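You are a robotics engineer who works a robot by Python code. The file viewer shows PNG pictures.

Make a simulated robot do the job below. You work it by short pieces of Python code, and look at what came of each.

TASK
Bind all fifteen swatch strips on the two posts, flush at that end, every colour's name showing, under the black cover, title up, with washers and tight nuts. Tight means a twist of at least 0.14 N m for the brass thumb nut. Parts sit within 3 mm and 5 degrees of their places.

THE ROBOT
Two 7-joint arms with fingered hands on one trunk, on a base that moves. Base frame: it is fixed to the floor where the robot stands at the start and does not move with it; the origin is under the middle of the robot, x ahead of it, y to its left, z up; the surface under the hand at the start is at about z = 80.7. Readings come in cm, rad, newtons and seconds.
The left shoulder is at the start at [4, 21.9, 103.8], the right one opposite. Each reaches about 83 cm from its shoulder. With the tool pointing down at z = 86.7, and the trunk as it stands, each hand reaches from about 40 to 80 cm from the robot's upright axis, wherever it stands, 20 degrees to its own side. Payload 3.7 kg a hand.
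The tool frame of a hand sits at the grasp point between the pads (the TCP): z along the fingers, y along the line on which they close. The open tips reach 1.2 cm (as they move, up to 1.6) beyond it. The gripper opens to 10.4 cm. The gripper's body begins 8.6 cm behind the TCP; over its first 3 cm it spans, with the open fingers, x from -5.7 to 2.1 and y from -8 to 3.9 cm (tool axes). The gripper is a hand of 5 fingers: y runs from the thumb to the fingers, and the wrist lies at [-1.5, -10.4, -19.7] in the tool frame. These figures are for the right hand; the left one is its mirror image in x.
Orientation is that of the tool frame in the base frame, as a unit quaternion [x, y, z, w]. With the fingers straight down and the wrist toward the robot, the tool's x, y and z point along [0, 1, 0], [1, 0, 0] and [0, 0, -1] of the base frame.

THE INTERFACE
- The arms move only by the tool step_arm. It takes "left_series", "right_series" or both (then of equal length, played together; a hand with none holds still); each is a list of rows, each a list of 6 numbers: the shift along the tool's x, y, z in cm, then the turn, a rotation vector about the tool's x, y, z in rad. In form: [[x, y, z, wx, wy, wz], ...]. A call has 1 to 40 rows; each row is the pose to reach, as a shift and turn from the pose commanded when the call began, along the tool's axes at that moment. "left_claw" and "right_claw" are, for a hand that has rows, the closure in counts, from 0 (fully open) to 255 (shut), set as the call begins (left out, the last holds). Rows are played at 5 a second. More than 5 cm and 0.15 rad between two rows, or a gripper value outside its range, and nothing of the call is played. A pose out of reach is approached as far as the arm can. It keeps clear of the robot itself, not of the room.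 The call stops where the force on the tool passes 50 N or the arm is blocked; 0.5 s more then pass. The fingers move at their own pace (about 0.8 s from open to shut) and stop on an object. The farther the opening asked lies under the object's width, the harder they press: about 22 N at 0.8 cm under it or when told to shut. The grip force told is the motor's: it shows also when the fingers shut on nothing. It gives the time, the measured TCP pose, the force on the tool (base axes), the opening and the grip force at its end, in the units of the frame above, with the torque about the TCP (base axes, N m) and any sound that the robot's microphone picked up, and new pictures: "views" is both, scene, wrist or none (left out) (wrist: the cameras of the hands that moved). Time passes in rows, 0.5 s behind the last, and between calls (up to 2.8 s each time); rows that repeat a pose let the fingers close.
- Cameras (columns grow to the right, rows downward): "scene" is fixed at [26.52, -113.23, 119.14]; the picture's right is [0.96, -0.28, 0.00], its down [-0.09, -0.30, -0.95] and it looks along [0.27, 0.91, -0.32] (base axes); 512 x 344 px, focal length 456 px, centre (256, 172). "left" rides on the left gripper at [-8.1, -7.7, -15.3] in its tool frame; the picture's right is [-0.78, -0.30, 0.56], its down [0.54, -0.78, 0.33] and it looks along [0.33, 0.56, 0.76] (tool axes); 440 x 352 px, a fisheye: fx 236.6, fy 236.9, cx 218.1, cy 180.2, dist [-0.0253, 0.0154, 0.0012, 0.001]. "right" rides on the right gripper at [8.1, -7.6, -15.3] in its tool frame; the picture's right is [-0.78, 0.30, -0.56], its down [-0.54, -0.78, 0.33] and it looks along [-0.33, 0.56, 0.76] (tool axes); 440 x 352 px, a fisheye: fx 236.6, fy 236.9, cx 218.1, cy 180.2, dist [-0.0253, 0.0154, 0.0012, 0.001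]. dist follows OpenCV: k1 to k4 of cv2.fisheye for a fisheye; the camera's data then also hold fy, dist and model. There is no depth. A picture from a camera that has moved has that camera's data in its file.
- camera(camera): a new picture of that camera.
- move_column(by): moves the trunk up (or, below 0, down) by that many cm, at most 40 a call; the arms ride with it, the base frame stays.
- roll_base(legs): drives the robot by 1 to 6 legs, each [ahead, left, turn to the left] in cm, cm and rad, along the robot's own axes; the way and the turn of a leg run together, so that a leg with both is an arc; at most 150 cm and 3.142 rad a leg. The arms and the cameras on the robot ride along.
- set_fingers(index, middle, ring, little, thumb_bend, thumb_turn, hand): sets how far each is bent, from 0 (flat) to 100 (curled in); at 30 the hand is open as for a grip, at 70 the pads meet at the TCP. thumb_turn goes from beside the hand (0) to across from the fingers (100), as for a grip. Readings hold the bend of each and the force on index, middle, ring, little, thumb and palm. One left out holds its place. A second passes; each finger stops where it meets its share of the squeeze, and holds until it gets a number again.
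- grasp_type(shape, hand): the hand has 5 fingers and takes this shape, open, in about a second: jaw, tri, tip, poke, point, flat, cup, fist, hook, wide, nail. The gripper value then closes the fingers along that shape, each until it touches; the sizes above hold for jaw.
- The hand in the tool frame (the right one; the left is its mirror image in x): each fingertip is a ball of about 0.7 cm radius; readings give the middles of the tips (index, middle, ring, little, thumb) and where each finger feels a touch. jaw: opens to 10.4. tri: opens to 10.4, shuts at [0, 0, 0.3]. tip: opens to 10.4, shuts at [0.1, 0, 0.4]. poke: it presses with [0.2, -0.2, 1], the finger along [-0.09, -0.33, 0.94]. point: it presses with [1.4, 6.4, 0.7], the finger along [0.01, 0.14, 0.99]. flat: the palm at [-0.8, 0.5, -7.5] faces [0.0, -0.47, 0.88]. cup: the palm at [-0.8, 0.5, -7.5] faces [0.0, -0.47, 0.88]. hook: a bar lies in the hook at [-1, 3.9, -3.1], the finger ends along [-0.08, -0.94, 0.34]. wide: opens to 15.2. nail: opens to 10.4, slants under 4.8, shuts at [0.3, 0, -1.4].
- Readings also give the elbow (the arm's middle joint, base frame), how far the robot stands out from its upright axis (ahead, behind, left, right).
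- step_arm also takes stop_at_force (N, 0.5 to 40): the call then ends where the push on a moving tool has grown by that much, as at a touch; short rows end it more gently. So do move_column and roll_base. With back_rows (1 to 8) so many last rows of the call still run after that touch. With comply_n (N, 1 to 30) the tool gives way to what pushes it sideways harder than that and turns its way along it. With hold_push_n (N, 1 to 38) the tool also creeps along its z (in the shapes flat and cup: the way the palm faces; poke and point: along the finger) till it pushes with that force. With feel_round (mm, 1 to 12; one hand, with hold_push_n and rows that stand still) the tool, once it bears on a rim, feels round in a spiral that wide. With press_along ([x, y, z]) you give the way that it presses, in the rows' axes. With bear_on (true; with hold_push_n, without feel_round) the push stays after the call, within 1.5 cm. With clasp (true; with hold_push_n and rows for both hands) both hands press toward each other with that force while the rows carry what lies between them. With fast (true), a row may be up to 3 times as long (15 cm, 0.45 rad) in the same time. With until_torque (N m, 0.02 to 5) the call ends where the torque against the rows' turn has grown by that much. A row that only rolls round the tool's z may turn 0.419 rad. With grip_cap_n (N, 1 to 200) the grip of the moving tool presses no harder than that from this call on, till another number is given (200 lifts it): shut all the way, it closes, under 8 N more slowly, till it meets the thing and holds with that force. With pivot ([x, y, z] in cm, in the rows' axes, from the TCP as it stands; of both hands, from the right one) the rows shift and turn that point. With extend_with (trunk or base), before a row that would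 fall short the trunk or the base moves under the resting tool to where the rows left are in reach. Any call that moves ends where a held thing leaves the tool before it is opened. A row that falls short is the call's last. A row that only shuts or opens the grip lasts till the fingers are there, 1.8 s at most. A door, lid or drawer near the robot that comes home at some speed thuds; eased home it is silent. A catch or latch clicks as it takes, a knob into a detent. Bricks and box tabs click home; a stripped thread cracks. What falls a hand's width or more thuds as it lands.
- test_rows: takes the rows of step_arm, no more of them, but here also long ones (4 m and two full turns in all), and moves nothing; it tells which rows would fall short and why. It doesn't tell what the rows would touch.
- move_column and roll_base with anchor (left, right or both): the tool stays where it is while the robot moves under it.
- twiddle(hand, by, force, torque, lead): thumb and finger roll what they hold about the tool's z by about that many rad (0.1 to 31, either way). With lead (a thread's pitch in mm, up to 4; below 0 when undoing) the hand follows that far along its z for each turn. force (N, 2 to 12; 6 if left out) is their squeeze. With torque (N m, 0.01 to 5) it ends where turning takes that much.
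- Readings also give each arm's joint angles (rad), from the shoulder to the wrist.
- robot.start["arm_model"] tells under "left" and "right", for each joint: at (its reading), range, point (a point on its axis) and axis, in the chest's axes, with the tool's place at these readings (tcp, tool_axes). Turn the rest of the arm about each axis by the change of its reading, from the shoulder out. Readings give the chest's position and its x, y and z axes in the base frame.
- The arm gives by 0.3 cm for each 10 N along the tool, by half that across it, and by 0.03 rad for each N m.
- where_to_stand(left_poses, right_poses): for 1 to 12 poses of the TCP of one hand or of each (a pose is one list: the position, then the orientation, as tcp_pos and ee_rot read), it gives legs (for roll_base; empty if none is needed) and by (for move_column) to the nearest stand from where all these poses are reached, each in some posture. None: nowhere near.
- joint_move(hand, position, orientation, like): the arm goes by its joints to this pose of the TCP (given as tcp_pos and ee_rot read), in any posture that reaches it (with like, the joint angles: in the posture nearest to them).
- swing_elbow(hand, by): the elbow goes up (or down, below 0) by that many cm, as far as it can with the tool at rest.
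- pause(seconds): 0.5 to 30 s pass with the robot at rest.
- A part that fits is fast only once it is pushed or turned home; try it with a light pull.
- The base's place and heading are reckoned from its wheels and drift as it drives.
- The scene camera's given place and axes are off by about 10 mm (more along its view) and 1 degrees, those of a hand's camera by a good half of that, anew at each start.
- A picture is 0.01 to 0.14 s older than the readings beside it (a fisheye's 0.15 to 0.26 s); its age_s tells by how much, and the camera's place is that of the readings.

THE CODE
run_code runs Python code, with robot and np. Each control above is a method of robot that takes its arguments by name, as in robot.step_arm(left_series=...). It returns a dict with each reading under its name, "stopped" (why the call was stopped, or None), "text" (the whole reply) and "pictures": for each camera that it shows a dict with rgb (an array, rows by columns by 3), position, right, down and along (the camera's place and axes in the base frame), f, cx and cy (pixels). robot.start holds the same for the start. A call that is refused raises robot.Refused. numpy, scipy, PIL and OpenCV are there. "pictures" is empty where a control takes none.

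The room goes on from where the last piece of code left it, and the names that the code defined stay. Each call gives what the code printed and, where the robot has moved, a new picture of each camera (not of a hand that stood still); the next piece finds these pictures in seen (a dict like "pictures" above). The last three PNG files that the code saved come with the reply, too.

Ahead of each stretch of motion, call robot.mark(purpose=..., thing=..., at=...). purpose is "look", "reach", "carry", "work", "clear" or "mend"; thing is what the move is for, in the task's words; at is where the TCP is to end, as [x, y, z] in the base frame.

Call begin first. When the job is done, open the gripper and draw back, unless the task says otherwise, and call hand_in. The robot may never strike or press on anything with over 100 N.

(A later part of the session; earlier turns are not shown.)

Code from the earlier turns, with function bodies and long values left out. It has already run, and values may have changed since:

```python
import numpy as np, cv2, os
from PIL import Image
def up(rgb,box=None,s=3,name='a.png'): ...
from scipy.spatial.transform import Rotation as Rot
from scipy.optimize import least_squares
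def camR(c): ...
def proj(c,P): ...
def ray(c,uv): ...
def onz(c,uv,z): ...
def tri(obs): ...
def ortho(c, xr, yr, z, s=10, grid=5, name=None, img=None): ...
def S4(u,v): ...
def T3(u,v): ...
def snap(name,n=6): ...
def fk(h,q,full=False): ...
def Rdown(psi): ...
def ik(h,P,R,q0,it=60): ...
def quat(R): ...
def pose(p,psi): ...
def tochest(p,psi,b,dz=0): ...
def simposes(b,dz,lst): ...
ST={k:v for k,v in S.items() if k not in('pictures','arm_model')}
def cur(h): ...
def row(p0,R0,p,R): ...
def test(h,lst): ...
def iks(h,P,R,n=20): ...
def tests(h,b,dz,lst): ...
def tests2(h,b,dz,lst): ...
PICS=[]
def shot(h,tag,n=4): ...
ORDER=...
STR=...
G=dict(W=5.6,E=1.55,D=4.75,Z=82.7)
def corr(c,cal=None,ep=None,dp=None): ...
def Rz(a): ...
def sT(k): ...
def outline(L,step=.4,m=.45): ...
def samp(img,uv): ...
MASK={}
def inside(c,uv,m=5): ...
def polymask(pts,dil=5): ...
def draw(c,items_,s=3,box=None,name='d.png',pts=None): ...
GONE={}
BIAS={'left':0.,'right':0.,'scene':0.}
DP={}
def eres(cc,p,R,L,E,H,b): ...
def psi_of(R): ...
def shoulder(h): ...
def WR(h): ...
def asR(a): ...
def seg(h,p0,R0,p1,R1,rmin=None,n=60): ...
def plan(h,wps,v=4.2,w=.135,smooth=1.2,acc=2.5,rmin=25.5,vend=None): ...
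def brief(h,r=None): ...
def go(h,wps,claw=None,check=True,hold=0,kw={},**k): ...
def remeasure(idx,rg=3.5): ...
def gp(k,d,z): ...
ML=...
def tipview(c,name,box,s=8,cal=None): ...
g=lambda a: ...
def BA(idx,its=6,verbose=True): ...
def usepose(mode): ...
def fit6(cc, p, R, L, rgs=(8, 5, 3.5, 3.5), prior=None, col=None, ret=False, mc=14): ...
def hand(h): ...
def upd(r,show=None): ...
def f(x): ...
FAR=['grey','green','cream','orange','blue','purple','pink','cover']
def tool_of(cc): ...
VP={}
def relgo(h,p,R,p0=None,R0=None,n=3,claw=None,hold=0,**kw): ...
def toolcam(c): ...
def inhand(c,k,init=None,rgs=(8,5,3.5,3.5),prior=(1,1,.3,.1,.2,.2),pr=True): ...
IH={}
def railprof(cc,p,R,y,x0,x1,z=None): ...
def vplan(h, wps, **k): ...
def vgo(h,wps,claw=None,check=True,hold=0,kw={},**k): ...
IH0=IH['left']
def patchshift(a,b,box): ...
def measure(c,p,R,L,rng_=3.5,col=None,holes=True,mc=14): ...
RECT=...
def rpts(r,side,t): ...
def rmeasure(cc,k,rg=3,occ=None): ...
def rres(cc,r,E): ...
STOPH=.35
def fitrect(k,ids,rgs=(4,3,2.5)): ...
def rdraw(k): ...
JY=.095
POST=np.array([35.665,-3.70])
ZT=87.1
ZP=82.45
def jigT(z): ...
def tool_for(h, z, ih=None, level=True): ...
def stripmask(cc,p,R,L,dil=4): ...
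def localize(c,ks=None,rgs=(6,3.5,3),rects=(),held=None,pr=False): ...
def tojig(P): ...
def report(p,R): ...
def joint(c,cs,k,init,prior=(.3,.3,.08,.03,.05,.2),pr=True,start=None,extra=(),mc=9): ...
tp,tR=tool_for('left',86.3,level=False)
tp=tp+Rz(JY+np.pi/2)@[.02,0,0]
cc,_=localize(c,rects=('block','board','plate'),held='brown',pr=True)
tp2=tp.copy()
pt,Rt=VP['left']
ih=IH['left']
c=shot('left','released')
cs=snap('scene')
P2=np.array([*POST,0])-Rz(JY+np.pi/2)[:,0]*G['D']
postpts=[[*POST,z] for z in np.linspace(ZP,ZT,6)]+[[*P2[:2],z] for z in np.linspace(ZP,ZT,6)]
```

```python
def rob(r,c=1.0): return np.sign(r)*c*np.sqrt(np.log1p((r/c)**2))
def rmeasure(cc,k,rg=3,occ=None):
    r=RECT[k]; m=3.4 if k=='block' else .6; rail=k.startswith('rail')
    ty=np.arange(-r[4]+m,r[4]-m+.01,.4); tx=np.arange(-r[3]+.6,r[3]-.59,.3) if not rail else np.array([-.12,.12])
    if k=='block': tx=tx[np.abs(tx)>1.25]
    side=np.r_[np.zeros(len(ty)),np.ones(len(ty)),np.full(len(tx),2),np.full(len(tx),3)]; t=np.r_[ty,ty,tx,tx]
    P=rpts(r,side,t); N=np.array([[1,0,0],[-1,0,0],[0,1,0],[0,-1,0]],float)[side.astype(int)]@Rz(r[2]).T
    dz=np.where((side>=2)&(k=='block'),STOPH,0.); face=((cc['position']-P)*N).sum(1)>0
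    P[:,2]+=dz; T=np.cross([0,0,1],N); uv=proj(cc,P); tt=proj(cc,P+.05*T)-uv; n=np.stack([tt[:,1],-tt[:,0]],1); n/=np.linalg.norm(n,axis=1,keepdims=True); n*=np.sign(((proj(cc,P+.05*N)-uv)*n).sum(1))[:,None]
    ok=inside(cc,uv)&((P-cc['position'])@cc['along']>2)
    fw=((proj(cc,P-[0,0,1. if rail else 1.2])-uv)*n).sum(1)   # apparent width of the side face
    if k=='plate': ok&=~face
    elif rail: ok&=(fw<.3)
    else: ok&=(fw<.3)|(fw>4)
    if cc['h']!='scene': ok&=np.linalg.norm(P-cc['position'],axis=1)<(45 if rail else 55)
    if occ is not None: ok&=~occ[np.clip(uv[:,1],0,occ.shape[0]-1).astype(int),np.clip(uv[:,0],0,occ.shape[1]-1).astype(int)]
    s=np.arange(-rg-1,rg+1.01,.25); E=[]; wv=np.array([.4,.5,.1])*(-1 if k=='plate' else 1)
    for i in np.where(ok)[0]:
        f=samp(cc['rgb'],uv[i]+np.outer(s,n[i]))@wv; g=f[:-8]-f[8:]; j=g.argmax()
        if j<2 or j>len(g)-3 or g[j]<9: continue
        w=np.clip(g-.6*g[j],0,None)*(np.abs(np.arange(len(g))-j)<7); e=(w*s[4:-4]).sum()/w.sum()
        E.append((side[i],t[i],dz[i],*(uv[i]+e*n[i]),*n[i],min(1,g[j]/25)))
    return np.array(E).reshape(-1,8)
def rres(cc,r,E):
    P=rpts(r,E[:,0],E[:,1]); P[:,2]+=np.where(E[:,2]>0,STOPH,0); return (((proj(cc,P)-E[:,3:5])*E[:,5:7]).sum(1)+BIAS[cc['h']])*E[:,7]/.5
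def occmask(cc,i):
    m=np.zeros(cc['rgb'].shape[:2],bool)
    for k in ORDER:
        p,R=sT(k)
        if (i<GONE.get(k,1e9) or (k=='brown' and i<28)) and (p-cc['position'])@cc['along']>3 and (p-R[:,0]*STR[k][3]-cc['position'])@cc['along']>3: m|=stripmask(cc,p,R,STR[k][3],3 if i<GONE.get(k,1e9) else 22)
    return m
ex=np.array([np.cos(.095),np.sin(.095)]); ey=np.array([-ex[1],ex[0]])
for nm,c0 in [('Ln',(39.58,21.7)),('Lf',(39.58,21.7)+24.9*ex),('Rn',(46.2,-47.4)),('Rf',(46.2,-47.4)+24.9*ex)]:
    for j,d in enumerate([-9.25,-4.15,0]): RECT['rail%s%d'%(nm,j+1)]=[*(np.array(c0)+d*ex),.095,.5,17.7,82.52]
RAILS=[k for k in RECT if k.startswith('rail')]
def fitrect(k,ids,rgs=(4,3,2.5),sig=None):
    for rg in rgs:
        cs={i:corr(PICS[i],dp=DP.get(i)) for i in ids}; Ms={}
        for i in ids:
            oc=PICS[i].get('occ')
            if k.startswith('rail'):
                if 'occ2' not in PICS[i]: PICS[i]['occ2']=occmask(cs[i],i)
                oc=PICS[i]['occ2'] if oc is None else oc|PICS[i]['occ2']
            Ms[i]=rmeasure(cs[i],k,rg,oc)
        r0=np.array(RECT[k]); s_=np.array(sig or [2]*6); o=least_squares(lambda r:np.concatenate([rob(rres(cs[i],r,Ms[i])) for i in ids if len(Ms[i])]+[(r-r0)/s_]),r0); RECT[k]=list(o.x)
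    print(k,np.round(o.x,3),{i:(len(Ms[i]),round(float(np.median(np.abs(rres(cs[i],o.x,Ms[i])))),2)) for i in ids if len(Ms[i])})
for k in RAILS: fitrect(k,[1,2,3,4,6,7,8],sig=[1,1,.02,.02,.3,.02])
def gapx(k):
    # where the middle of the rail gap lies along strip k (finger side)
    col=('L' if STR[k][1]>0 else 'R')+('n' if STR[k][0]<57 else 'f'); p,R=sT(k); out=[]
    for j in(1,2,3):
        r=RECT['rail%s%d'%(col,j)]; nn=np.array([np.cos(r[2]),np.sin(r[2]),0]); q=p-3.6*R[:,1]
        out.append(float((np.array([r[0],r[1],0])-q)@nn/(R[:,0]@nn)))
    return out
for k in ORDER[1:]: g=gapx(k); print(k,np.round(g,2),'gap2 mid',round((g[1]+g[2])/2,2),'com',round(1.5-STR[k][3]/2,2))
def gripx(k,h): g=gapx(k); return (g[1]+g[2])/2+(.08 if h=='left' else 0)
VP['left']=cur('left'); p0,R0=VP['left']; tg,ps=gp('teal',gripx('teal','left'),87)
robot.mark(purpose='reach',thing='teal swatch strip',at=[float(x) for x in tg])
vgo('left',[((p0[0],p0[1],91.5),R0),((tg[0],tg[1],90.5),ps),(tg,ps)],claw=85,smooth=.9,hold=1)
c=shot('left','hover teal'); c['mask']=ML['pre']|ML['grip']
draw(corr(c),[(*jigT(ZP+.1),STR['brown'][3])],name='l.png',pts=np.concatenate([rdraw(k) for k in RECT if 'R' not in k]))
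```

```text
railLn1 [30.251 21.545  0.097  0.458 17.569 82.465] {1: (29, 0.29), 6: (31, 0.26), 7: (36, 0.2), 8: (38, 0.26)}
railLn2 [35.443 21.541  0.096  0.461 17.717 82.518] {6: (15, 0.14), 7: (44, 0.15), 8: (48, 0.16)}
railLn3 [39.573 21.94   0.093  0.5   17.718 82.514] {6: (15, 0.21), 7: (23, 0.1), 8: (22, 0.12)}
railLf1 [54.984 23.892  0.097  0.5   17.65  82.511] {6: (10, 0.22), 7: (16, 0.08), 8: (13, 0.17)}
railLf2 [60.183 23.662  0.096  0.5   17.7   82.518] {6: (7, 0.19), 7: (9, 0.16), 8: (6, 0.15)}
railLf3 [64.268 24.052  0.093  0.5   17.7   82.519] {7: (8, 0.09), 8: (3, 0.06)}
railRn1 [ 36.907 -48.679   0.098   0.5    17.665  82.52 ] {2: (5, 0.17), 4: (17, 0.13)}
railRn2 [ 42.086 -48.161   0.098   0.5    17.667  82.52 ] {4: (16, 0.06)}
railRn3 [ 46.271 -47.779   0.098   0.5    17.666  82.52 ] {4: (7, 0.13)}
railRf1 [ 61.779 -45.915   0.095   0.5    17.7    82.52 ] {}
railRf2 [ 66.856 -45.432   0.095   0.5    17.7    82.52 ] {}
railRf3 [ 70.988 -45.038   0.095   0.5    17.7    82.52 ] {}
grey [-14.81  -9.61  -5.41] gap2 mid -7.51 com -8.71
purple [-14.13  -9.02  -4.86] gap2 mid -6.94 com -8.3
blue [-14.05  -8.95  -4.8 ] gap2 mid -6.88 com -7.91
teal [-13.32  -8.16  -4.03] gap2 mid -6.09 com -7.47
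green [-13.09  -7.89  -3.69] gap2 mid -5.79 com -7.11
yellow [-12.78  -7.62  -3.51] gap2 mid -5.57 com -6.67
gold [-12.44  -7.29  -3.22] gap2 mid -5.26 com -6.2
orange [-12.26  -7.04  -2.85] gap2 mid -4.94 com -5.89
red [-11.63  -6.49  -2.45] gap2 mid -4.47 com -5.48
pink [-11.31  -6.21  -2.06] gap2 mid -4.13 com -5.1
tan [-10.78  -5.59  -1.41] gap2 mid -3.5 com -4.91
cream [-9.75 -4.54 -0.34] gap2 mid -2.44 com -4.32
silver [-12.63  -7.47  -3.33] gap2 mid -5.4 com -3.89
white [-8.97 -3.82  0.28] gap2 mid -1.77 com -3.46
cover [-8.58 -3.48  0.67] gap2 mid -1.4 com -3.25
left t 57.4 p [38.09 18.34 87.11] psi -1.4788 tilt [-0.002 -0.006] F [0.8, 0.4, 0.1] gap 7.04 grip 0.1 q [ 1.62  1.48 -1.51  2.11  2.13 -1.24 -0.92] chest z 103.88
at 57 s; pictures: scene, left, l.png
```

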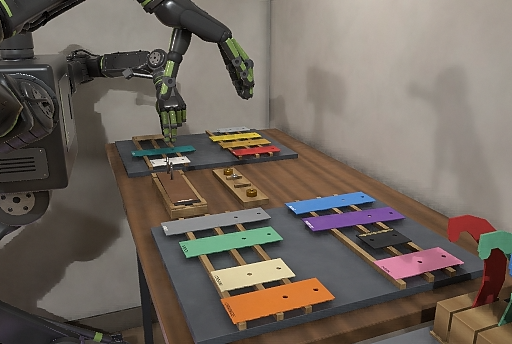

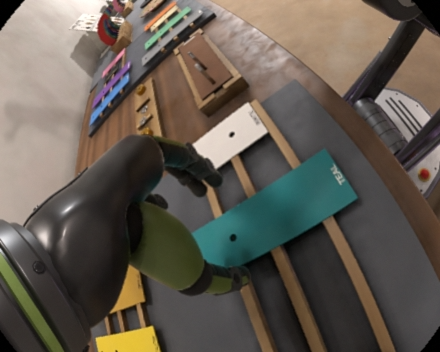

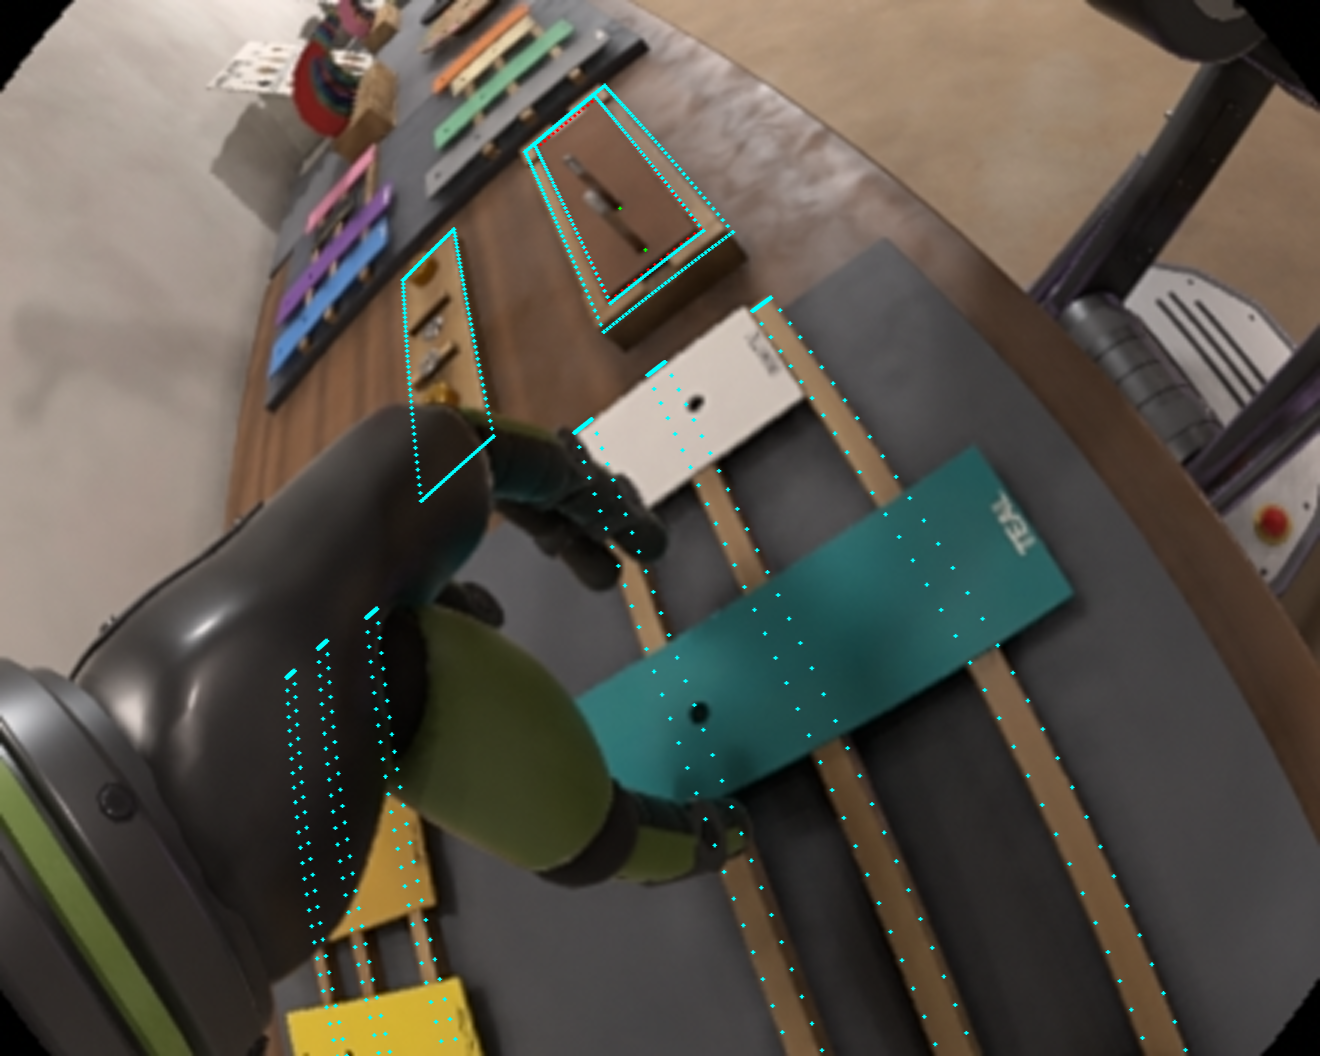

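```python
def chestpose(p,R):
    A=np.array(ST['chest axes']); return A@(np.array(p)-np.array(ST['chest position'])),A@R
tgs={'grey':gp('grey',-7.5,87),'jig':((36.4,-11.2,88),JY),'jiglow':((36.4,-11.2,83.5),JY),'purple':gp('purple',-6.9,83),'blue':gp('blue',-6.9,83),'orange':gp('orange',-4.9,83),'pink':gp('pink',-4.1,83),'cover':gp('cover',-1.4,83)}
for q0 in [[1.56,1.0,-1.6,1.8,-2.14,1.85,-1.12],[1.5,1.0,-1.45,1.8,.85,-1.9,1.95],[2.1,.7,-2.1,1.9,1.3,-1.6,2.1],[2.1,.7,-2.1,1.9,-1.8,1.6,-1.]]:
    print(q0)
    for k,(p,ps) in tgs.items():
        P,R=chestpose(p,Rdown(ps)); q,e=ik('right',P,R,q0,150); print('  ',k,np.round(q,2),round(e,3),np.round(fk('right',q,True)[2][3]+ST['chest position']))
```

```text
[1.56, 1.0, -1.6, 1.8, -2.14, 1.85, -1.12]
   grey [ 2.    0.76 -1.96  2.17 -1.58  1.94 -0.36] 0 [ 31. -51. 113.]
   jig [ 1.67  0.36 -1.48  2.45 -2.02  1.83 -1.22] 0 [ 39. -40. 107.]
   jiglow [ 1.58  0.35 -1.61  2.45 -2.18  1.8  -1.19] 0.008 [ 39. -40. 104.]
   purple [ 1.56  0.36 -1.61  0.77 -2.15  1.77 -1.24] 0 [ 39. -40. 104.]
   blue [ 1.56  0.26 -1.6   0.89 -2.13  1.85 -1.12] 0 [ 40. -37. 104.]
   orange [ 1.57  1.43 -1.61  1.84 -2.2   1.72 -1.29] 0 [ 16. -62. 104.]
   pink [ 1.55  0.36 -1.59  0.13 -2.17  1.35 -1.82] 0.006 [ 39. -40. 103.]
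   cover [ 1.56  0.5  -1.61  0.72 -2.18  1.62 -1.45] 0 [ 38. -44. 104.]
[1.5, 1.0, -1.45, 1.8, 0.85, -1.9, 1.95]
   grey [ 2.04  0.75 -2.02  2.17  1.57 -1.9   2.78] 0 [ 31. -51. 114.]
   jig [ 1.62  0.35 -1.44  2.45  1.11 -1.88  1.9 ] 0 [ 39. -40. 106.]
   jiglow [ 1.41  0.35 -1.48  2.45  0.88 -1.94  1.84] 0.007 [ 39. -40.  99.]
   purple [ 1.51  0.36 -1.47  0.77  0.86 -1.81  1.87] 0 [ 39. -40. 102.]
   blue [ 1.51  0.26 -1.48  0.88  0.9  -1.89  1.99] 0 [ 40. -37. 102.]
   orange [ 1.42  1.43 -1.44  1.84  0.93 -1.74  1.83] 0 [ 16. -62. 103.]
   pink [ 1.54  0.36 -1.46  0.13  0.85 -1.36  1.31] 0.006 [ 39. -40. 103.]
   cover [ 1.51  0.5  -1.47  0.72  0.84 -1.65  1.66] 0 [ 38. -44. 103.]
[2.1, 0.7, -2.1, 1.9, 1.3, -1.6, 2.1]
   grey [ 2.09  0.73 -2.07  2.17  1.59 -1.86  2.78] 0 [ 31. -50. 115.]
   jig [ 2.12  0.32 -1.84  2.45  1.25 -1.41  2.09] 0 [ 35. -39. 120.]
   jiglow [ 2.    0.27 -1.93  2.45  1.08 -1.43  2.17] 0.007 [ 38. -37. 116.]
   purple [ 1.74  0.31 -2.12  0.77  1.44 -1.59  1.97] 0 [ 39. -39. 108.]
   blue [ 1.76  0.21 -2.09  0.89  1.46 -1.65  2.09] 0 [ 40. -36. 109.]
   orange [ 2.24  1.37 -2.38  1.84  1.04 -1.61  1.92] 0 [ 16. -62. 108.]
   pink [ 1.58  0.35 -2.1   0.13  1.47 -1.32  1.33] 0.006 [ 39. -40. 103.]
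   cover [ 1.73  0.45 -2.14  0.72  1.4  -1.46  1.75] 0 [ 38. -43. 108.]
[2.1, 0.7, -2.1, 1.9, -1.8, 1.6, -1.0]
   grey [ 2.1   0.72 -2.09  2.17 -1.54  1.84 -0.36] 0 [ 31. -50. 116.]
   jig [ 2.13  0.32 -1.84  2.45 -1.89  1.4  -1.05] 0 [ 35. -39. 120.]
   jiglow [ 2.06  0.24 -1.98  2.45 -2.05  1.37 -0.94] 0.008 [ 37. -37. 118.]
   purple [ 1.74  0.31 -2.13  0.77 -1.69  1.59 -1.17] 0 [ 39. -39. 108.]
   blue [ 1.76  0.21 -2.1   0.89 -1.67  1.64 -1.05] 0 [ 40. -36. 109.]
   orange [ 2.25  1.37 -2.39  1.84 -2.1   1.61 -1.22] 0 [ 16. -62. 108.]
   pink [ 1.58  0.35 -2.1   0.13 -1.67  1.32 -1.81] 0.006 [ 39. -40. 103.]
   cover [ 1.74  0.45 -2.15  0.72 -1.73  1.45 -1.39] 0 [ 38. -43. 108.]
at 57 s; pictures: none, as the robot has not moved
```

```python
p,ps=gp('grey',-7.5,90); P,R=chestpose(p,Rdown(ps)); qg,e=ik('right',P,R,[2.2,.75,-2.1,2.17,-1.5,1.8,-.36],150); print(np.round(qg,2),e)
q0=np.array(ST['right_joint angles'])
for s in np.linspace(0,1,11):
    P,R,pts,_=fk('right',q0+s*(qg-q0),True); o=np.array(ST['chest position']); print(round(s,1),np.round(P+o,1),np.round(R[:,2],2),np.round(pts[3]+o),np.round(pts[5]+o))
```

```text
[ 2.21  0.71 -2.1   2.15 -1.47  1.85 -0.41] 0
0.0 [ 38.5 -44.7 108.8] [-0. -0. -1.] [  6. -60. 115.] [ 28. -46. 129.]
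0.1 [ 38.5 -45.1 105.1] [-0.06  0.23 -0.97] [  7. -62. 111.] [ 29. -49. 125.]
0.2 [ 39.  -43.7 101.6] [-0.12  0.41 -0.9 ] [  8. -62. 107.] [ 31. -50. 121.]
0.3 [ 39.9 -41.   98.5] [-0.17  0.55 -0.82] [ 11. -62. 105.] [ 34. -49. 118.]
0.4 [ 40.6 -37.5  96. ] [-0.23  0.62 -0.75] [ 15. -62. 103.] [ 36. -47. 116.]
0.5 [ 41.1 -33.8  94. ] [-0.27  0.64 -0.72] [ 19. -61. 103.] [ 39. -43. 114.]
0.6 [ 41.2 -30.8  92.2] [-0.3   0.61 -0.74] [ 22. -60. 104.] [ 40. -38. 113.]
0.7 [ 41.2 -29.   90.5] [-0.29  0.53 -0.8 ] [ 26. -58. 106.] [ 41. -33. 112.]
0.8 [ 41.3 -28.8  89.3] [-0.24  0.41 -0.88] [ 28. -55. 109.] [ 41. -29. 112.]
0.9 [ 41.9 -30.6  88.9] [-0.14  0.23 -0.96] [ 30. -53. 114.] [ 41. -26. 111.]
1.0 [ 42.9 -34.3  90. ] [-0.  0. -1.] [ 30. -50. 118.] [ 40. -24. 110.]
at 57 s; pictures: none, as the robot has not moved
```

```python
p,ps=gp('grey',-7.5,92)
robot.mark(purpose='reach',thing='grey swatch strip',at=[float(p[0]),float(p[1]),82.8])
upd(robot.grasp_type(shape='tri',hand='right'))
r=upd(robot.joint_move(hand='right',position=[float(x) for x in p],orientation=[float(x) for x in quat(Rdown(ps))],like=[float(x) for x in qg])); brief('right'); hand('right')
upd(robot.pause(seconds=.5))
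c=shot('right','hover grey hi')
draw(corr(c),[(*sT(k),STR[k][3]) for k in FAR],name='r.png',pts=np.concatenate([rdraw(k) for k in RECT if 'railL' not in k]))
```

```text
right t 63.3 p [ 42.94 -34.21  92.  ] psi -1.4748 tilt [-0.002 -0.002] F [0.4, 0.8, -0.6] gap 10.21 grip 0.1 q [ 2.22  0.72 -2.04  2.14 -1.44  1.92 -0.43] chest z 103.73
{'tcp_pos': [42.94, -34.21, 92.0], 'force': [0.4, 0.8, -0.6], 'finger_gap': 10.21, 'grasp_force': 0.1, 'bend': [31.0, 30.0, 95.0, 96.0, 30.0, 97.0], 'finger forces': [0.0, 0.0, 0.1, 0.1, 0.0, 0.0], 'fingertips': [[0.93, 5.84, 0.25], [-0.78, 5.92, 0.34], [-2.57, -0.66, -5.46], [-3.76, -0.84, -6.08], [0.03, -5.98, 0.2]]}
at 64 s; pictures: scene, right, r.png
```

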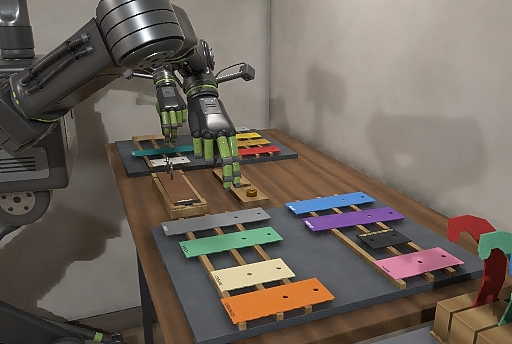

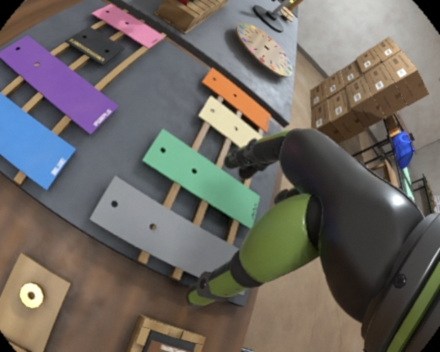

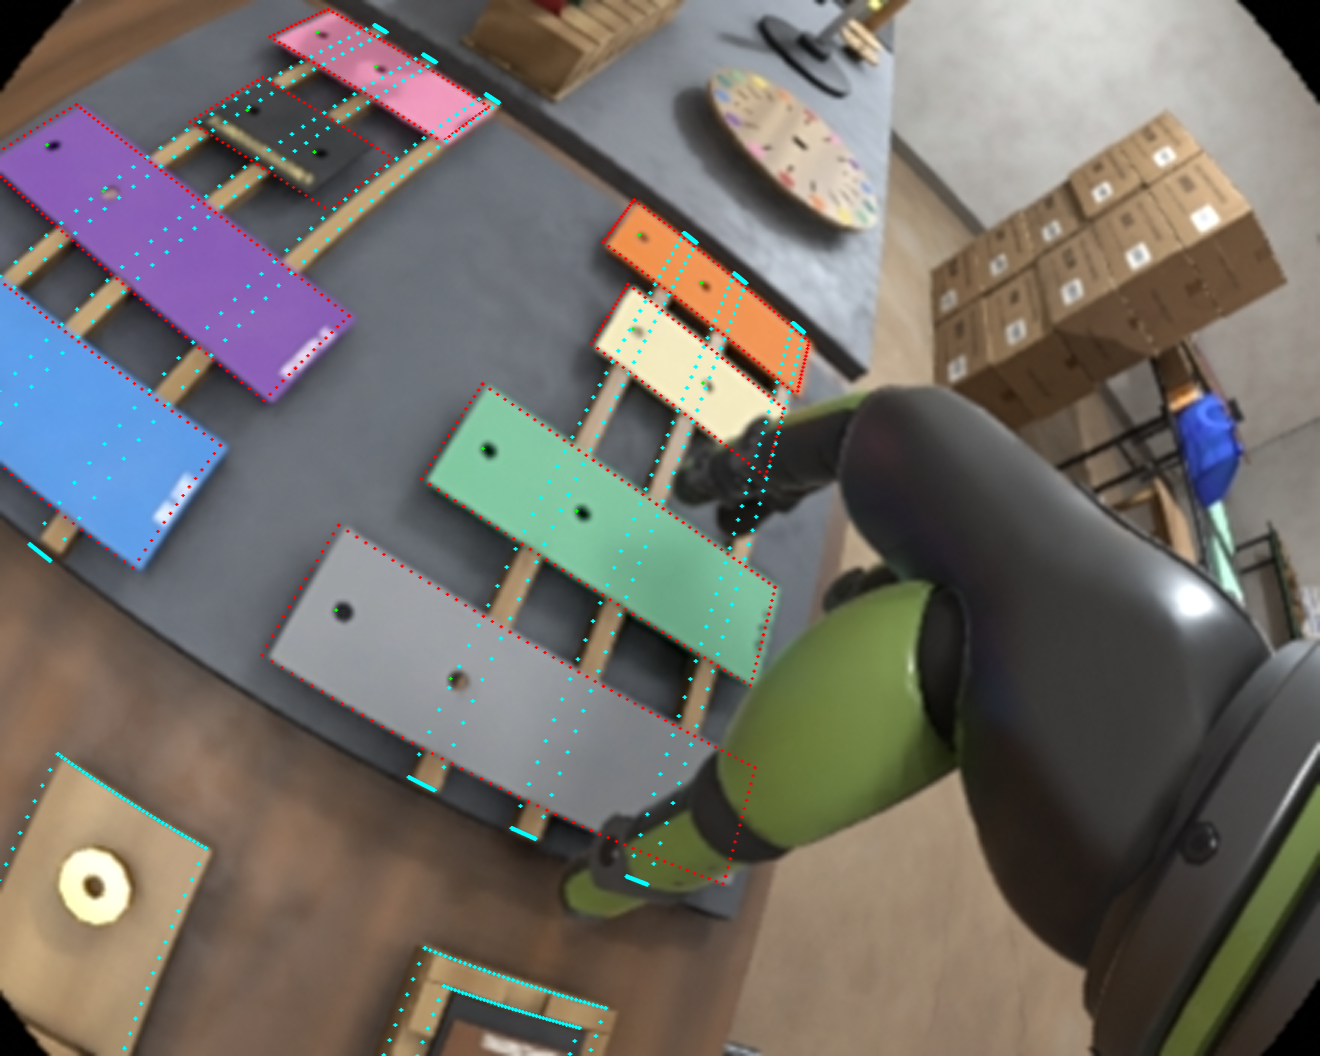

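```python
STR['cover'][3]=7.8
GONE['cover']=0   # low contrast: left out of the joint fit
idx=[0,1,2,3,4,6,7,8,10,11,12,16,18,c['i']]
for i in [11,12,16,18]: PICS[i].setdefault('skip',FAR)
remeasure([c['i']],7); BA(idx,3,False); remeasure(idx); BA(idx,3,True)
for k in ORDER: print(k,np.round(STR[k],3))
VP['right']=tool_of(corr(c,dp=DP[c['i']])); print(VP['right'][0])
vgo('right',[gp('grey',-7.5,86)],claw=85,v=2.5,acc=1.5,hold=2); hand('right')
c=shot('right','hover grey')
up(c['rgb'],None,3,'r.png')
```

```text
{0: (927, 0.28), 1: (492, 0.16), 2: (597, 0.18), 3: (514, 0.16), 4: (563, 0.19), 6: (811, 0.19), 7: (400, 0.19), 8: (290, 0.18), 10: (211, 0.21), 11: (209, 0.2), 12: (195, 0.21), 16: (299, 0.28), 18: (215, 0.26), 32: (562, 0.23)}
left [-0.1337  0.0545  0.203   0.0025  0.0009  0.0016] sd [0.0647 0.0722 0.0739 0.0013 0.0012 0.0015] bias 0.19
right [ 0.0121  0.2177  0.2545 -0.0023 -0.0018  0.0081] sd [0.0914 0.0791 0.0786 0.002  0.0019 0.002 ] bias 0.22
scene [-0.1362  0.1191  0.0064 -0.0003 -0.0007 -0.0004] sd [0.1775 0.0611 0.1828 0.0004 0.0014 0.0006] bias 0.29
{'W': 5.578, 'E': 1.505, 'D': 4.79, 'Z': 82.625} [0.011 0.007 0.01  0.039] {0: array([-0.0233,  0.1486, -0.0009]), 1: array([0., 0., 0.])}
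1 left start [-0.0144 -0.0139 -0.0823 -0.0021  0.0016  0.0004]
2 right start [ 0.0138  0.0177  0.0095  0.      0.0013 -0.0012]
3 left stand [-0.036   0.1115  0.0439 -0.0015  0.0014  0.001 ]
4 right stand [-0.0016 -0.0644 -0.0158  0.0006 -0.0001 -0.0015]
6 left way [-0.0157 -0.1882  0.1132  0.0015  0.0018  0.0059]
7 left hover [-0.007   0.0193 -0.1077 -0.0012 -0.0011 -0.0004]
8 left down [ 0.0621  0.0624 -0.0161 -0.0007 -0.0013 -0.0007]
10 left grip brown [-0.0519 -0.1091  0.0444 -0.0015 -0.0016 -0.0011]
11 left reopen [ 0.0299  0.0951  0.0225  0.0009 -0.0013 -0.0001]
12 left down2 [-0.0941  0.0498 -0.0317 -0.0001  0.0008 -0.0008]
16 left turned [ 0.0448 -0.0272  0.0327 -0.0013 -0.0001 -0.0049]
18 left laid2 [ 0.0374  0.03   -0.0244 -0.001  -0.0008  0.0003]
32 right hover grey hi [ 0.0342  0.0169 -0.0074 -0.0013 -0.0005  0.0016]
brown [44.853 27.648  0.115 21.16 ]
grey [ 50.179 -33.533   0.095  20.391]
purple [ 75.515 -40.59    0.022  19.596]
blue [ 74.357 -31.236   0.095  18.825]
teal [43.949 18.755  0.09  17.964]
green [ 49.334 -42.77    0.096  17.246]
yellow [67.365 29.35   0.09  16.371]
gold [67.82  20.377  0.09  15.415]
orange [ 50.287 -61.598   0.096  14.758]
red [67.871 11.354  0.091 13.94 ]
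pink [ 74.087 -58.428   0.098  13.231]
tan [39.811 36.285  0.067 12.771]
cream [ 47.133 -54.551   0.087  11.646]
silver [66.258 39.32   0.092 10.79 ]
white [40.647  7.459  0.09   9.944]
cover [ 70.535 -49.724   0.099   9.489]
[ 42.71970602 -34.30575428  91.86766766]
right t 65.2 p [ 42.82 -34.15  86.3 ] psi -1.4748 tilt [-0.002 -0.002] F [0.3, 0.0, 0.4] gap 7.12 grip 0.1 q [ 2.15  0.69 -2.16  2.17 -1.52  1.78 -0.34] chest z 103.65
{'tcp_pos': [42.82, -34.15, 86.3], 'force': [0.3, 0.0, 0.4], 'finger_gap': 7.12, 'grasp_force': 0.1, 'bend': [43.0, 43.0, 95.0, 96.0, 42.0, 99.0], 'finger forces': [0.0, 0.0, 0.0, 0.0, 0.1, 0.0], 'fingertips': [[0.97, 4.1, 0.4], [-0.89, 4.19, 0.38], [-2.57, -0.66, -5.46], [-3.6, -0.91, -6.2], [0.02, -4.15, 0.3]]}
at 65 s; pictures: scene, right, r.png
```

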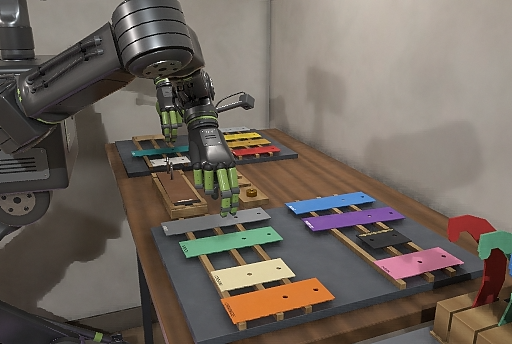

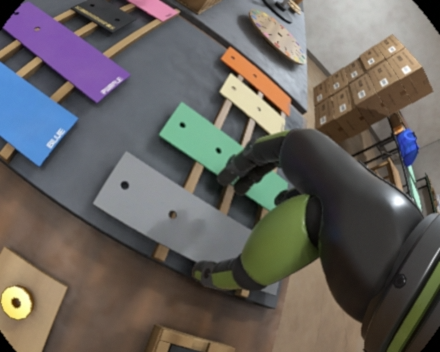

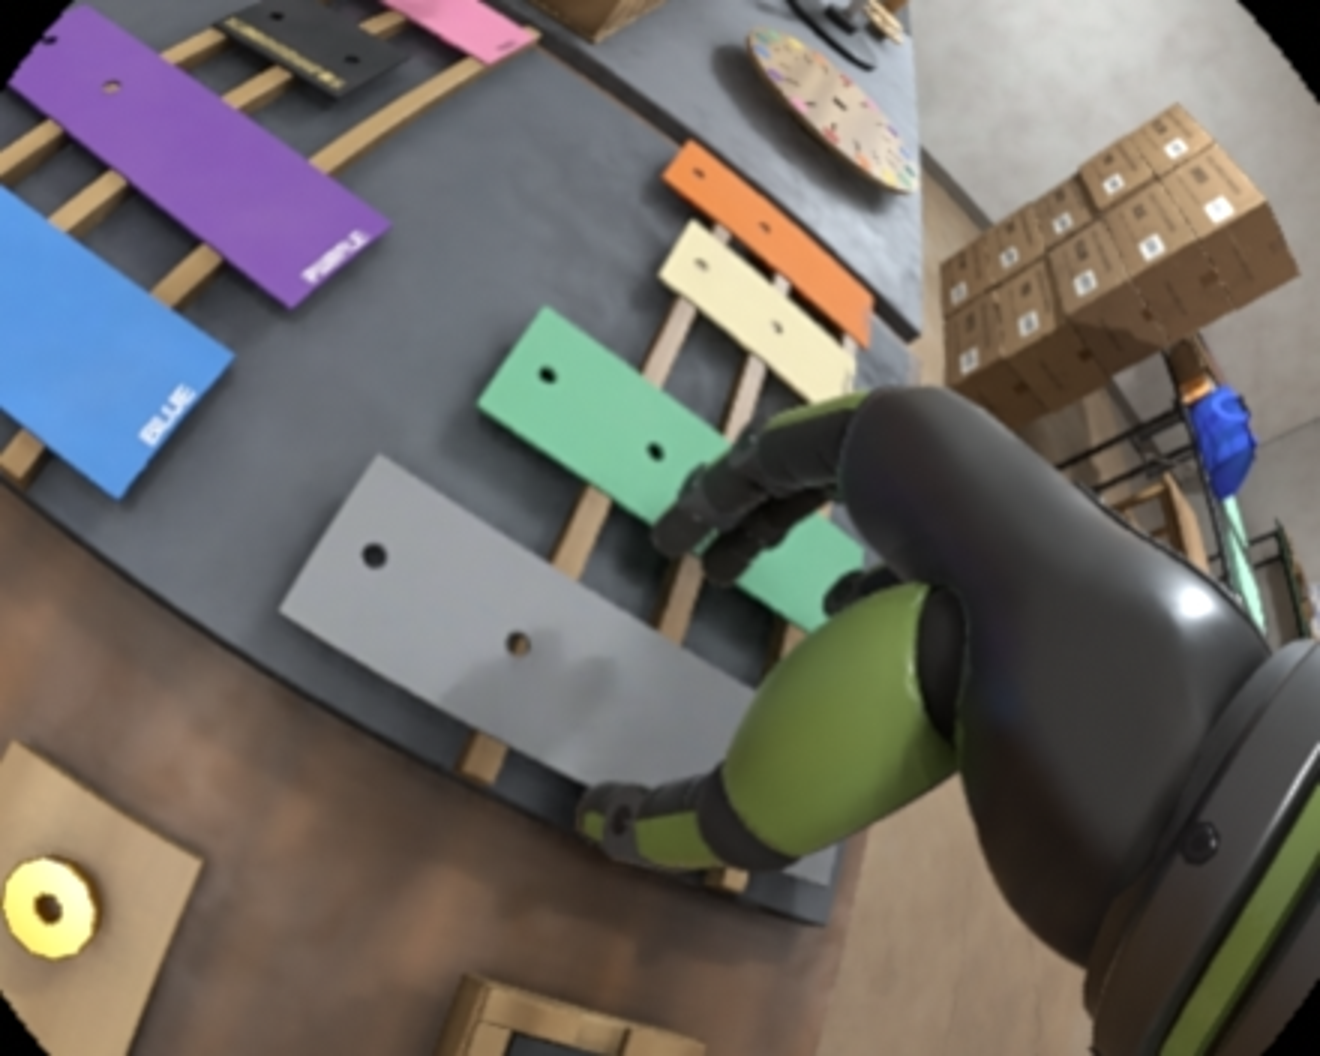

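```python
MR={'pre':polymask([(1320,640),(1270,650),(1080,480),(930,385),(870,388),(770,420),(700,465),(652,530),(660,555),(705,585),(735,585),(820,520),(825,610),(760,685),(720,770),(600,782),(575,810),(590,850),(680,872),(780,872),(945,775),(1000,910),(1085,965),(1090,1056),(1320,1056)],4)}
c['mask']=MR['pre']; idx+=[c['i']]; remeasure([c['i']],7); BA(idx,3,False); remeasure([c['i']]); BA(idx,3,True); STR['cover'][3]=7.8
cl=PICS[31]; print(cl['tag'])
def warp_tool(c_,z,mir):
    xs=np.arange(3,-3,-.02); ys=np.arange(6.5,-6.5,-.02); X,Y=np.meshgrid(xs,ys); uv=proj(toolcam(c_),np.stack([X*mir,Y,X*0+z],-1)).astype(np.float32)
    o=cv2.remap((255*(c_['rgb']/255.)**.55).astype(np.uint8),uv[...,0],uv[...,1],cv2.INTER_CUBIC)
    for t in c_['tips'][[0,1,4]]: cv2.circle(o,(int((3-t[0]*mir)/.02),int((6.5-t[1])/.02)),35,(0,255,255),1)
    return o
Image.fromarray(np.concatenate([warp_tool(cl,.35,-1),warp_tool(c,.35,1)],1)).resize((1200,1300)).save('a.png')
```

```text
{0: (927, 0.27), 1: (492, 0.16), 2: (597, 0.2), 3: (514, 0.16), 4: (563, 0.22), 6: (811, 0.19), 7: (400, 0.19), 8: (290, 0.18), 10: (211, 0.2), 11: (209, 0.2), 12: (195, 0.21), 16: (299, 0.27), 18: (215, 0.25), 32: (562, 0.21), 33: (406, 0.23)}
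left [-0.1355  0.0421  0.2137  0.0023  0.0009  0.0014] sd [0.0639 0.0693 0.0711 0.0012 0.0012 0.0014] bias 0.18
right [-0.0243  0.2273  0.3015 -0.0015 -0.0013  0.0076] sd [0.0783 0.0692 0.0679 0.0017 0.0016 0.0018] bias 0.23
scene [-0.0965  0.1217  0.0915 -0.0003 -0.001  -0.0004] sd [0.1582 0.0597 0.1649 0.0004 0.0013 0.0005] bias 0.28
{'W': 5.58, 'E': 1.504, 'D': 4.792, 'Z': 82.626} [0.01  0.007 0.009 0.039] {0: array([-0.0229,  0.1472, -0.001 ]), 1: array([0., 0., 0.])}
1 left start [-0.0164 -0.0149 -0.0919 -0.002   0.0016  0.0006]
2 right start [ 0.0158  0.0187  0.0313  0.0004  0.0017 -0.0014]
3 left stand [-0.0375  0.1101  0.0312 -0.0014  0.0013  0.001 ]
4 right stand [ 0.     -0.0601  0.0053  0.0009  0.0003 -0.0019]
6 left way [-0.0156 -0.1903  0.1123  0.0016  0.0018  0.0059]
7 left hover [-0.0056  0.0186 -0.1043 -0.0011 -0.0011 -0.0004]
8 left down [ 0.0635  0.0621 -0.013  -0.0007 -0.0013 -0.0007]
10 left grip brown [-0.0505 -0.1094  0.0475 -0.0015 -0.0016 -0.0011]
11 left reopen [ 0.0313  0.0948  0.0256  0.0009 -0.0013 -0.0002]
12 left down2 [-0.0935  0.0497 -0.0274 -0.      0.0008 -0.0008]
16 left turned [ 0.0416 -0.03    0.0347 -0.0014 -0.0001 -0.005 ]
18 left laid2 [ 0.0389  0.0307 -0.0206 -0.001  -0.0008  0.0003]
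32 right hover grey hi [ 0.038   0.0425  0.0248 -0.0005 -0.001   0.0012]
33 right hover grey [-0.009  -0.0233 -0.0782 -0.0018  0.0011  0.0011]
hover teal
at 65 s; pictures: a.png
```

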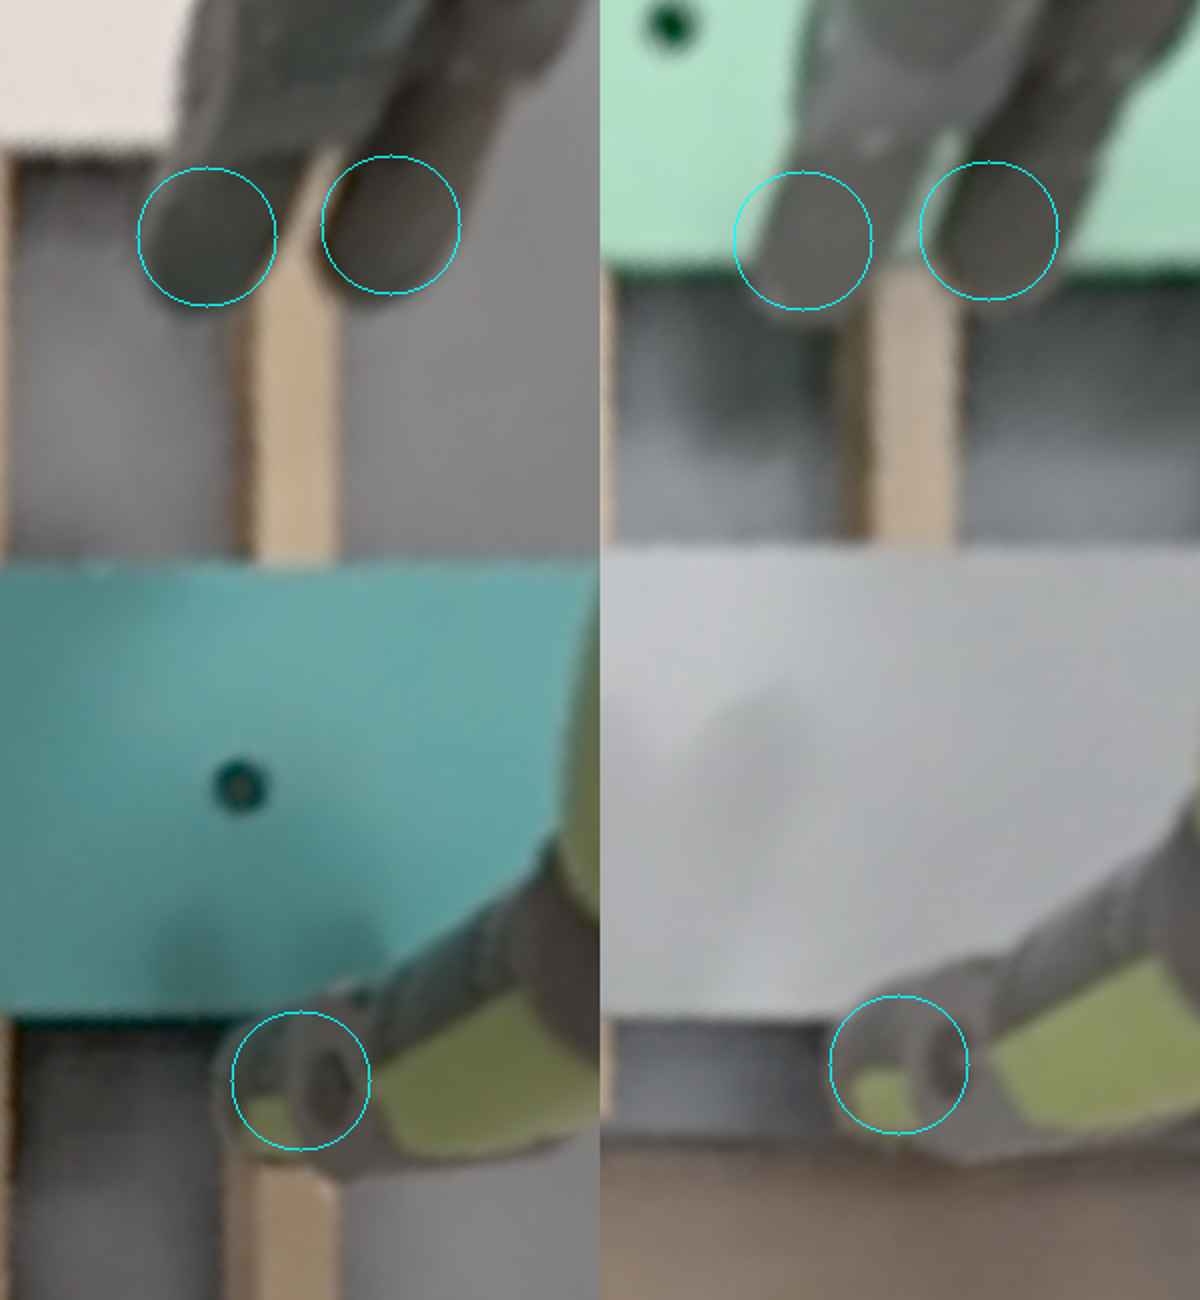

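```python
for k in ['block','board','plate']: fitrect(k,[0,1,2,3,4,6]+([32,33] if k=='board' else []))
for k in RAILS:
    for i in range(len(PICS)): PICS[i].pop('occ2',None) if k==RAILS[0] else None
    fitrect(k,[1,2,3,4,6,7,8,32,33],sig=[1,1,.02,.01,.3,.02])
def localize(c,ks=None,rgs=(5,3,3),rects=(),held=None,pr=False,dmax=46,pred=None):
    dp=np.zeros(6); c2=dict(c); mu=np.zeros(6)
    if pred is not None:   # predicted tool pose -> prior mean (half way between reading and prediction)
        p0,R0=tool_of(corr(c)); rv=Rot.from_matrix(pred[1]@R0.T).as_rotvec(); mu=np.r_[pred[0]-p0-np.cross(rv,p0-c['tcp']),rv]*.6; dp=mu.copy()
    if held:
        c['occ']=stripmask(toolcam(c),*IH[c['h']],STR[held][3]); c2['mask']=c.get('mask',MASK[c['h']])|c['occ']
    oc=occmask(corr(c,dp=dp),c['i']) if any(k.startswith('rail') for k in rects) else None
    for rg in rgs:
        cc=corr(c2,dp=dp); M={}; RM={}
        for k in (ks or ORDER):
            if c['i']>=GONE.get(k,1e9) or k in c.get('skip',[]): continue
            p,R=sT(k); d=p+R@[-5,0,0]-cc['position']
            if d@cc['along']<3 or np.linalg.norm(d)>dmax: continue
            E,H=measure(cc,p,R,STR[k][3],rg)
            if len(E)>=8: M[k]=(E,H)
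        for k in rects:
            E=rmeasure(cc,k,rg,oc if k.startswith('rail') else None)
            if len(E)>=4: RM[k]=E
        sc_=1. if rg<4 else 2.5
        def f(x):
            c3=corr(c,dp=x); return np.concatenate([rob(eres(c3,*sT(k),STR[k][3],*M[k],BIAS[c['h']]),sc_) for k in M]+[rob(rres(c3,RECT[k],RM[k]),sc_) for k in RM]+[(x-mu)/np.array([.1]*3+[.002]*3)])
        o=least_squares(f,dp,x_scale=[1,1,1,.05,.05,.05]); dp=o.x
    DP[c['i']]=dp; cc=corr(c,dp=dp)
    if pr:
        print('loc',np.round(dp,3),{k:(len(v[0]),round(float(np.median(np.abs(eres(cc,*sT(k),STR[k][3],*v,BIAS[c['h']])))),2)) for k,v in M.items()},{k:[(s,int((v[:,0]==s).sum()),round(float(np.median(rres(cc,RECT[k],v[v[:,0]==s]))),1)) for s in range(4) if (v[:,0]==s).sum()>2] for k,v in RM.items()},np.round(np.sqrt(np.diag(np.linalg.inv(o.jac.T@o.jac))),3))
    return cc,M
for i in [12,18,19,23,24]:
    PICS[i].setdefault('skip',FAR); print(i,PICS[i]['tag'],np.round(tool_of(localize(PICS[i])[0])[0],3))
print(gapx('grey'))
VP['right']=tool_of(corr(c,dp=DP[c['i']])); print(VP['right'][0])
tg,ps=gp('grey',gripx('grey','right'),83.4); tg=np.array(tg)
RP=Rot.from_rotvec([-.015,0,0]).as_matrix()
vgo('right',[(tg,Rdown(ps)@RP)],v=1.2,acc=1.5,kw=dict(stop_at_force=3))
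r=upd(robot.step_arm(right_series=[[0,0,.1*i,0,0,0] for i in range(1,14)],stop_at_force=2)); hand('right')
c=shot('right','mat touch'); c['mask']=MR['pre']; cc,_=localize(c,pr=True); VP['right']=tool_of(cc); print(VP['right'][0],tg)
draw(cc,[(*sT(k),STR[k][3]) for k in FAR],name='r.png',pts=np.concatenate([rdraw(k) for k in RECT if 'railR' in k]))
```

```text
block [ 36.513 -13.184   0.093   3.816  12.134  82.109] {0: (71, 0.71), 1: (107, 0.21), 2: (58, 0.24), 3: (115, 0.21), 4: (19, 0.09), 6: (116, 0.33)}
board [ 51.451 -11.771   0.094   2.965  11.966  81.383] {0: (89, 0.4), 1: (89, 0.19), 2: (57, 0.16), 3: (89, 0.17), 4: (31, 0.08), 6: (49, 0.45), 32: (27, 0.2), 33: (13, 0.2)}
plate [ 36.525 -13.166   0.093   2.8    11.147  82.423] {0: (62, 0.2), 1: (124, 0.18), 2: (53, 0.16), 3: (80, 0.24), 4: (22, 0.16), 6: (121, 0.23)}
railLn1 [30.293 21.365  0.095  0.46  17.538 82.429] {1: (33, 0.26), 6: (30, 0.25), 7: (40, 0.27), 8: (38, 0.21)}
railLn2 [35.47  21.622  0.094  0.462 17.728 82.517] {6: (15, 0.14), 7: (44, 0.18), 8: (47, 0.19)}
railLn3 [39.606 22.011  0.091  0.5   17.728 82.507] {6: (15, 0.23), 7: (24, 0.11), 8: (23, 0.16)}
railLf1 [55.039 23.868  0.095  0.5   17.65  82.504] {6: (11, 0.17), 7: (16, 0.12), 8: (13, 0.15)}
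railLf2 [60.224 23.657  0.093  0.5   17.7   82.516] {6: (7, 0.18), 7: (8, 0.17), 8: (6, 0.13)}
railLf3 [64.29  24.054  0.089  0.5   17.7   82.519] {7: (8, 0.09), 8: (3, 0.11)}
railRn1 [ 36.792 -48.597   0.092   0.482  17.671  82.49 ] {2: (5, 0.26), 4: (18, 0.14), 32: (6, 0.4)}
railRn2 [ 42.028 -48.083   0.097   0.465  17.668  82.463] {4: (17, 0.3), 32: (10, 0.19), 33: (10, 0.37)}
railRn3 [ 46.272 -47.706   0.098   0.485  17.671  82.498] {4: (7, 0.9), 32: (17, 0.11), 33: (17, 0.12)}
railRf1 [ 61.68  -45.909   0.094   0.5    17.7    82.511] {32: (33, 0.15), 33: (32, 0.15)}
railRf2 [ 66.848 -45.438   0.095   0.5    17.7    82.514] {32: (20, 0.21), 33: (17, 0.13)}
railRf3 [ 71.007 -45.038   0.093   0.5    17.7    82.514] {32: (20, 0.27), 33: (9, 0.33)}
12 down2 [42.481 27.129 82.529]
18 laid2 [43.139 27.19  83.001]
19 grip3 [43.182 28.206 82.899]
23 gap [36.965 27.898 82.917]
24 grip5 [36.96  27.908 82.817]
[-14.745480032200721, -9.529187625239972, -5.276508144363602]
[ 42.59210246 -34.24282271  86.09850739]
right t 66.8 p [ 42.97 -34.23  83.35] psi -1.4748 tilt [-0.014  0.001] F [-0.7, 0.0, 0.8] gap 7.13 grip 0.0 q [ 2.08  0.66 -2.19  2.16 -1.58  1.75 -0.31] chest z 103.65
STOPPED: stopped in row 10 (right hand): the force on the tool changed by as much as was asked; the commanded pose now lies on the row's line, as far along as the tool got
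{'tcp_pos': [43.02, -34.24, 82.54], 'force': [0.0, -0.1, 0.5], 'finger_gap': 7.12, 'grasp_force': 0.1, 'bend': [43.0, 43.0, 95.0, 96.0, 42.0, 99.0], 'finger forces': [0.0, 0.0, 0.0, 0.0, 0.0, 0.0], 'fingertips': [[0.97, 4.1, 0.4], [-0.77, 4.21, 0.32], [-2.57, -0.66, -5.46], [-3.6, -0.91, -6.2], [0.02, -4.15, 0.3]]}
loc [-0.054 -0.072 -0.111 -0.002 -0.001  0.002] {'grey': (67, 0.25), 'purple': (56, 0.25), 'blue': (35, 0.33), 'green': (46, 0.23), 'orange': (85, 0.22), 'cream': (64, 0.41)} {} [0.007 0.01  0.018 0.001 0.001 0.   ]
[ 42.90558256 -34.26439374  82.43021788] [ 42.82443945 -34.22572143  83.4       ]
at 69 s; pictures: scene, right, r.png
```

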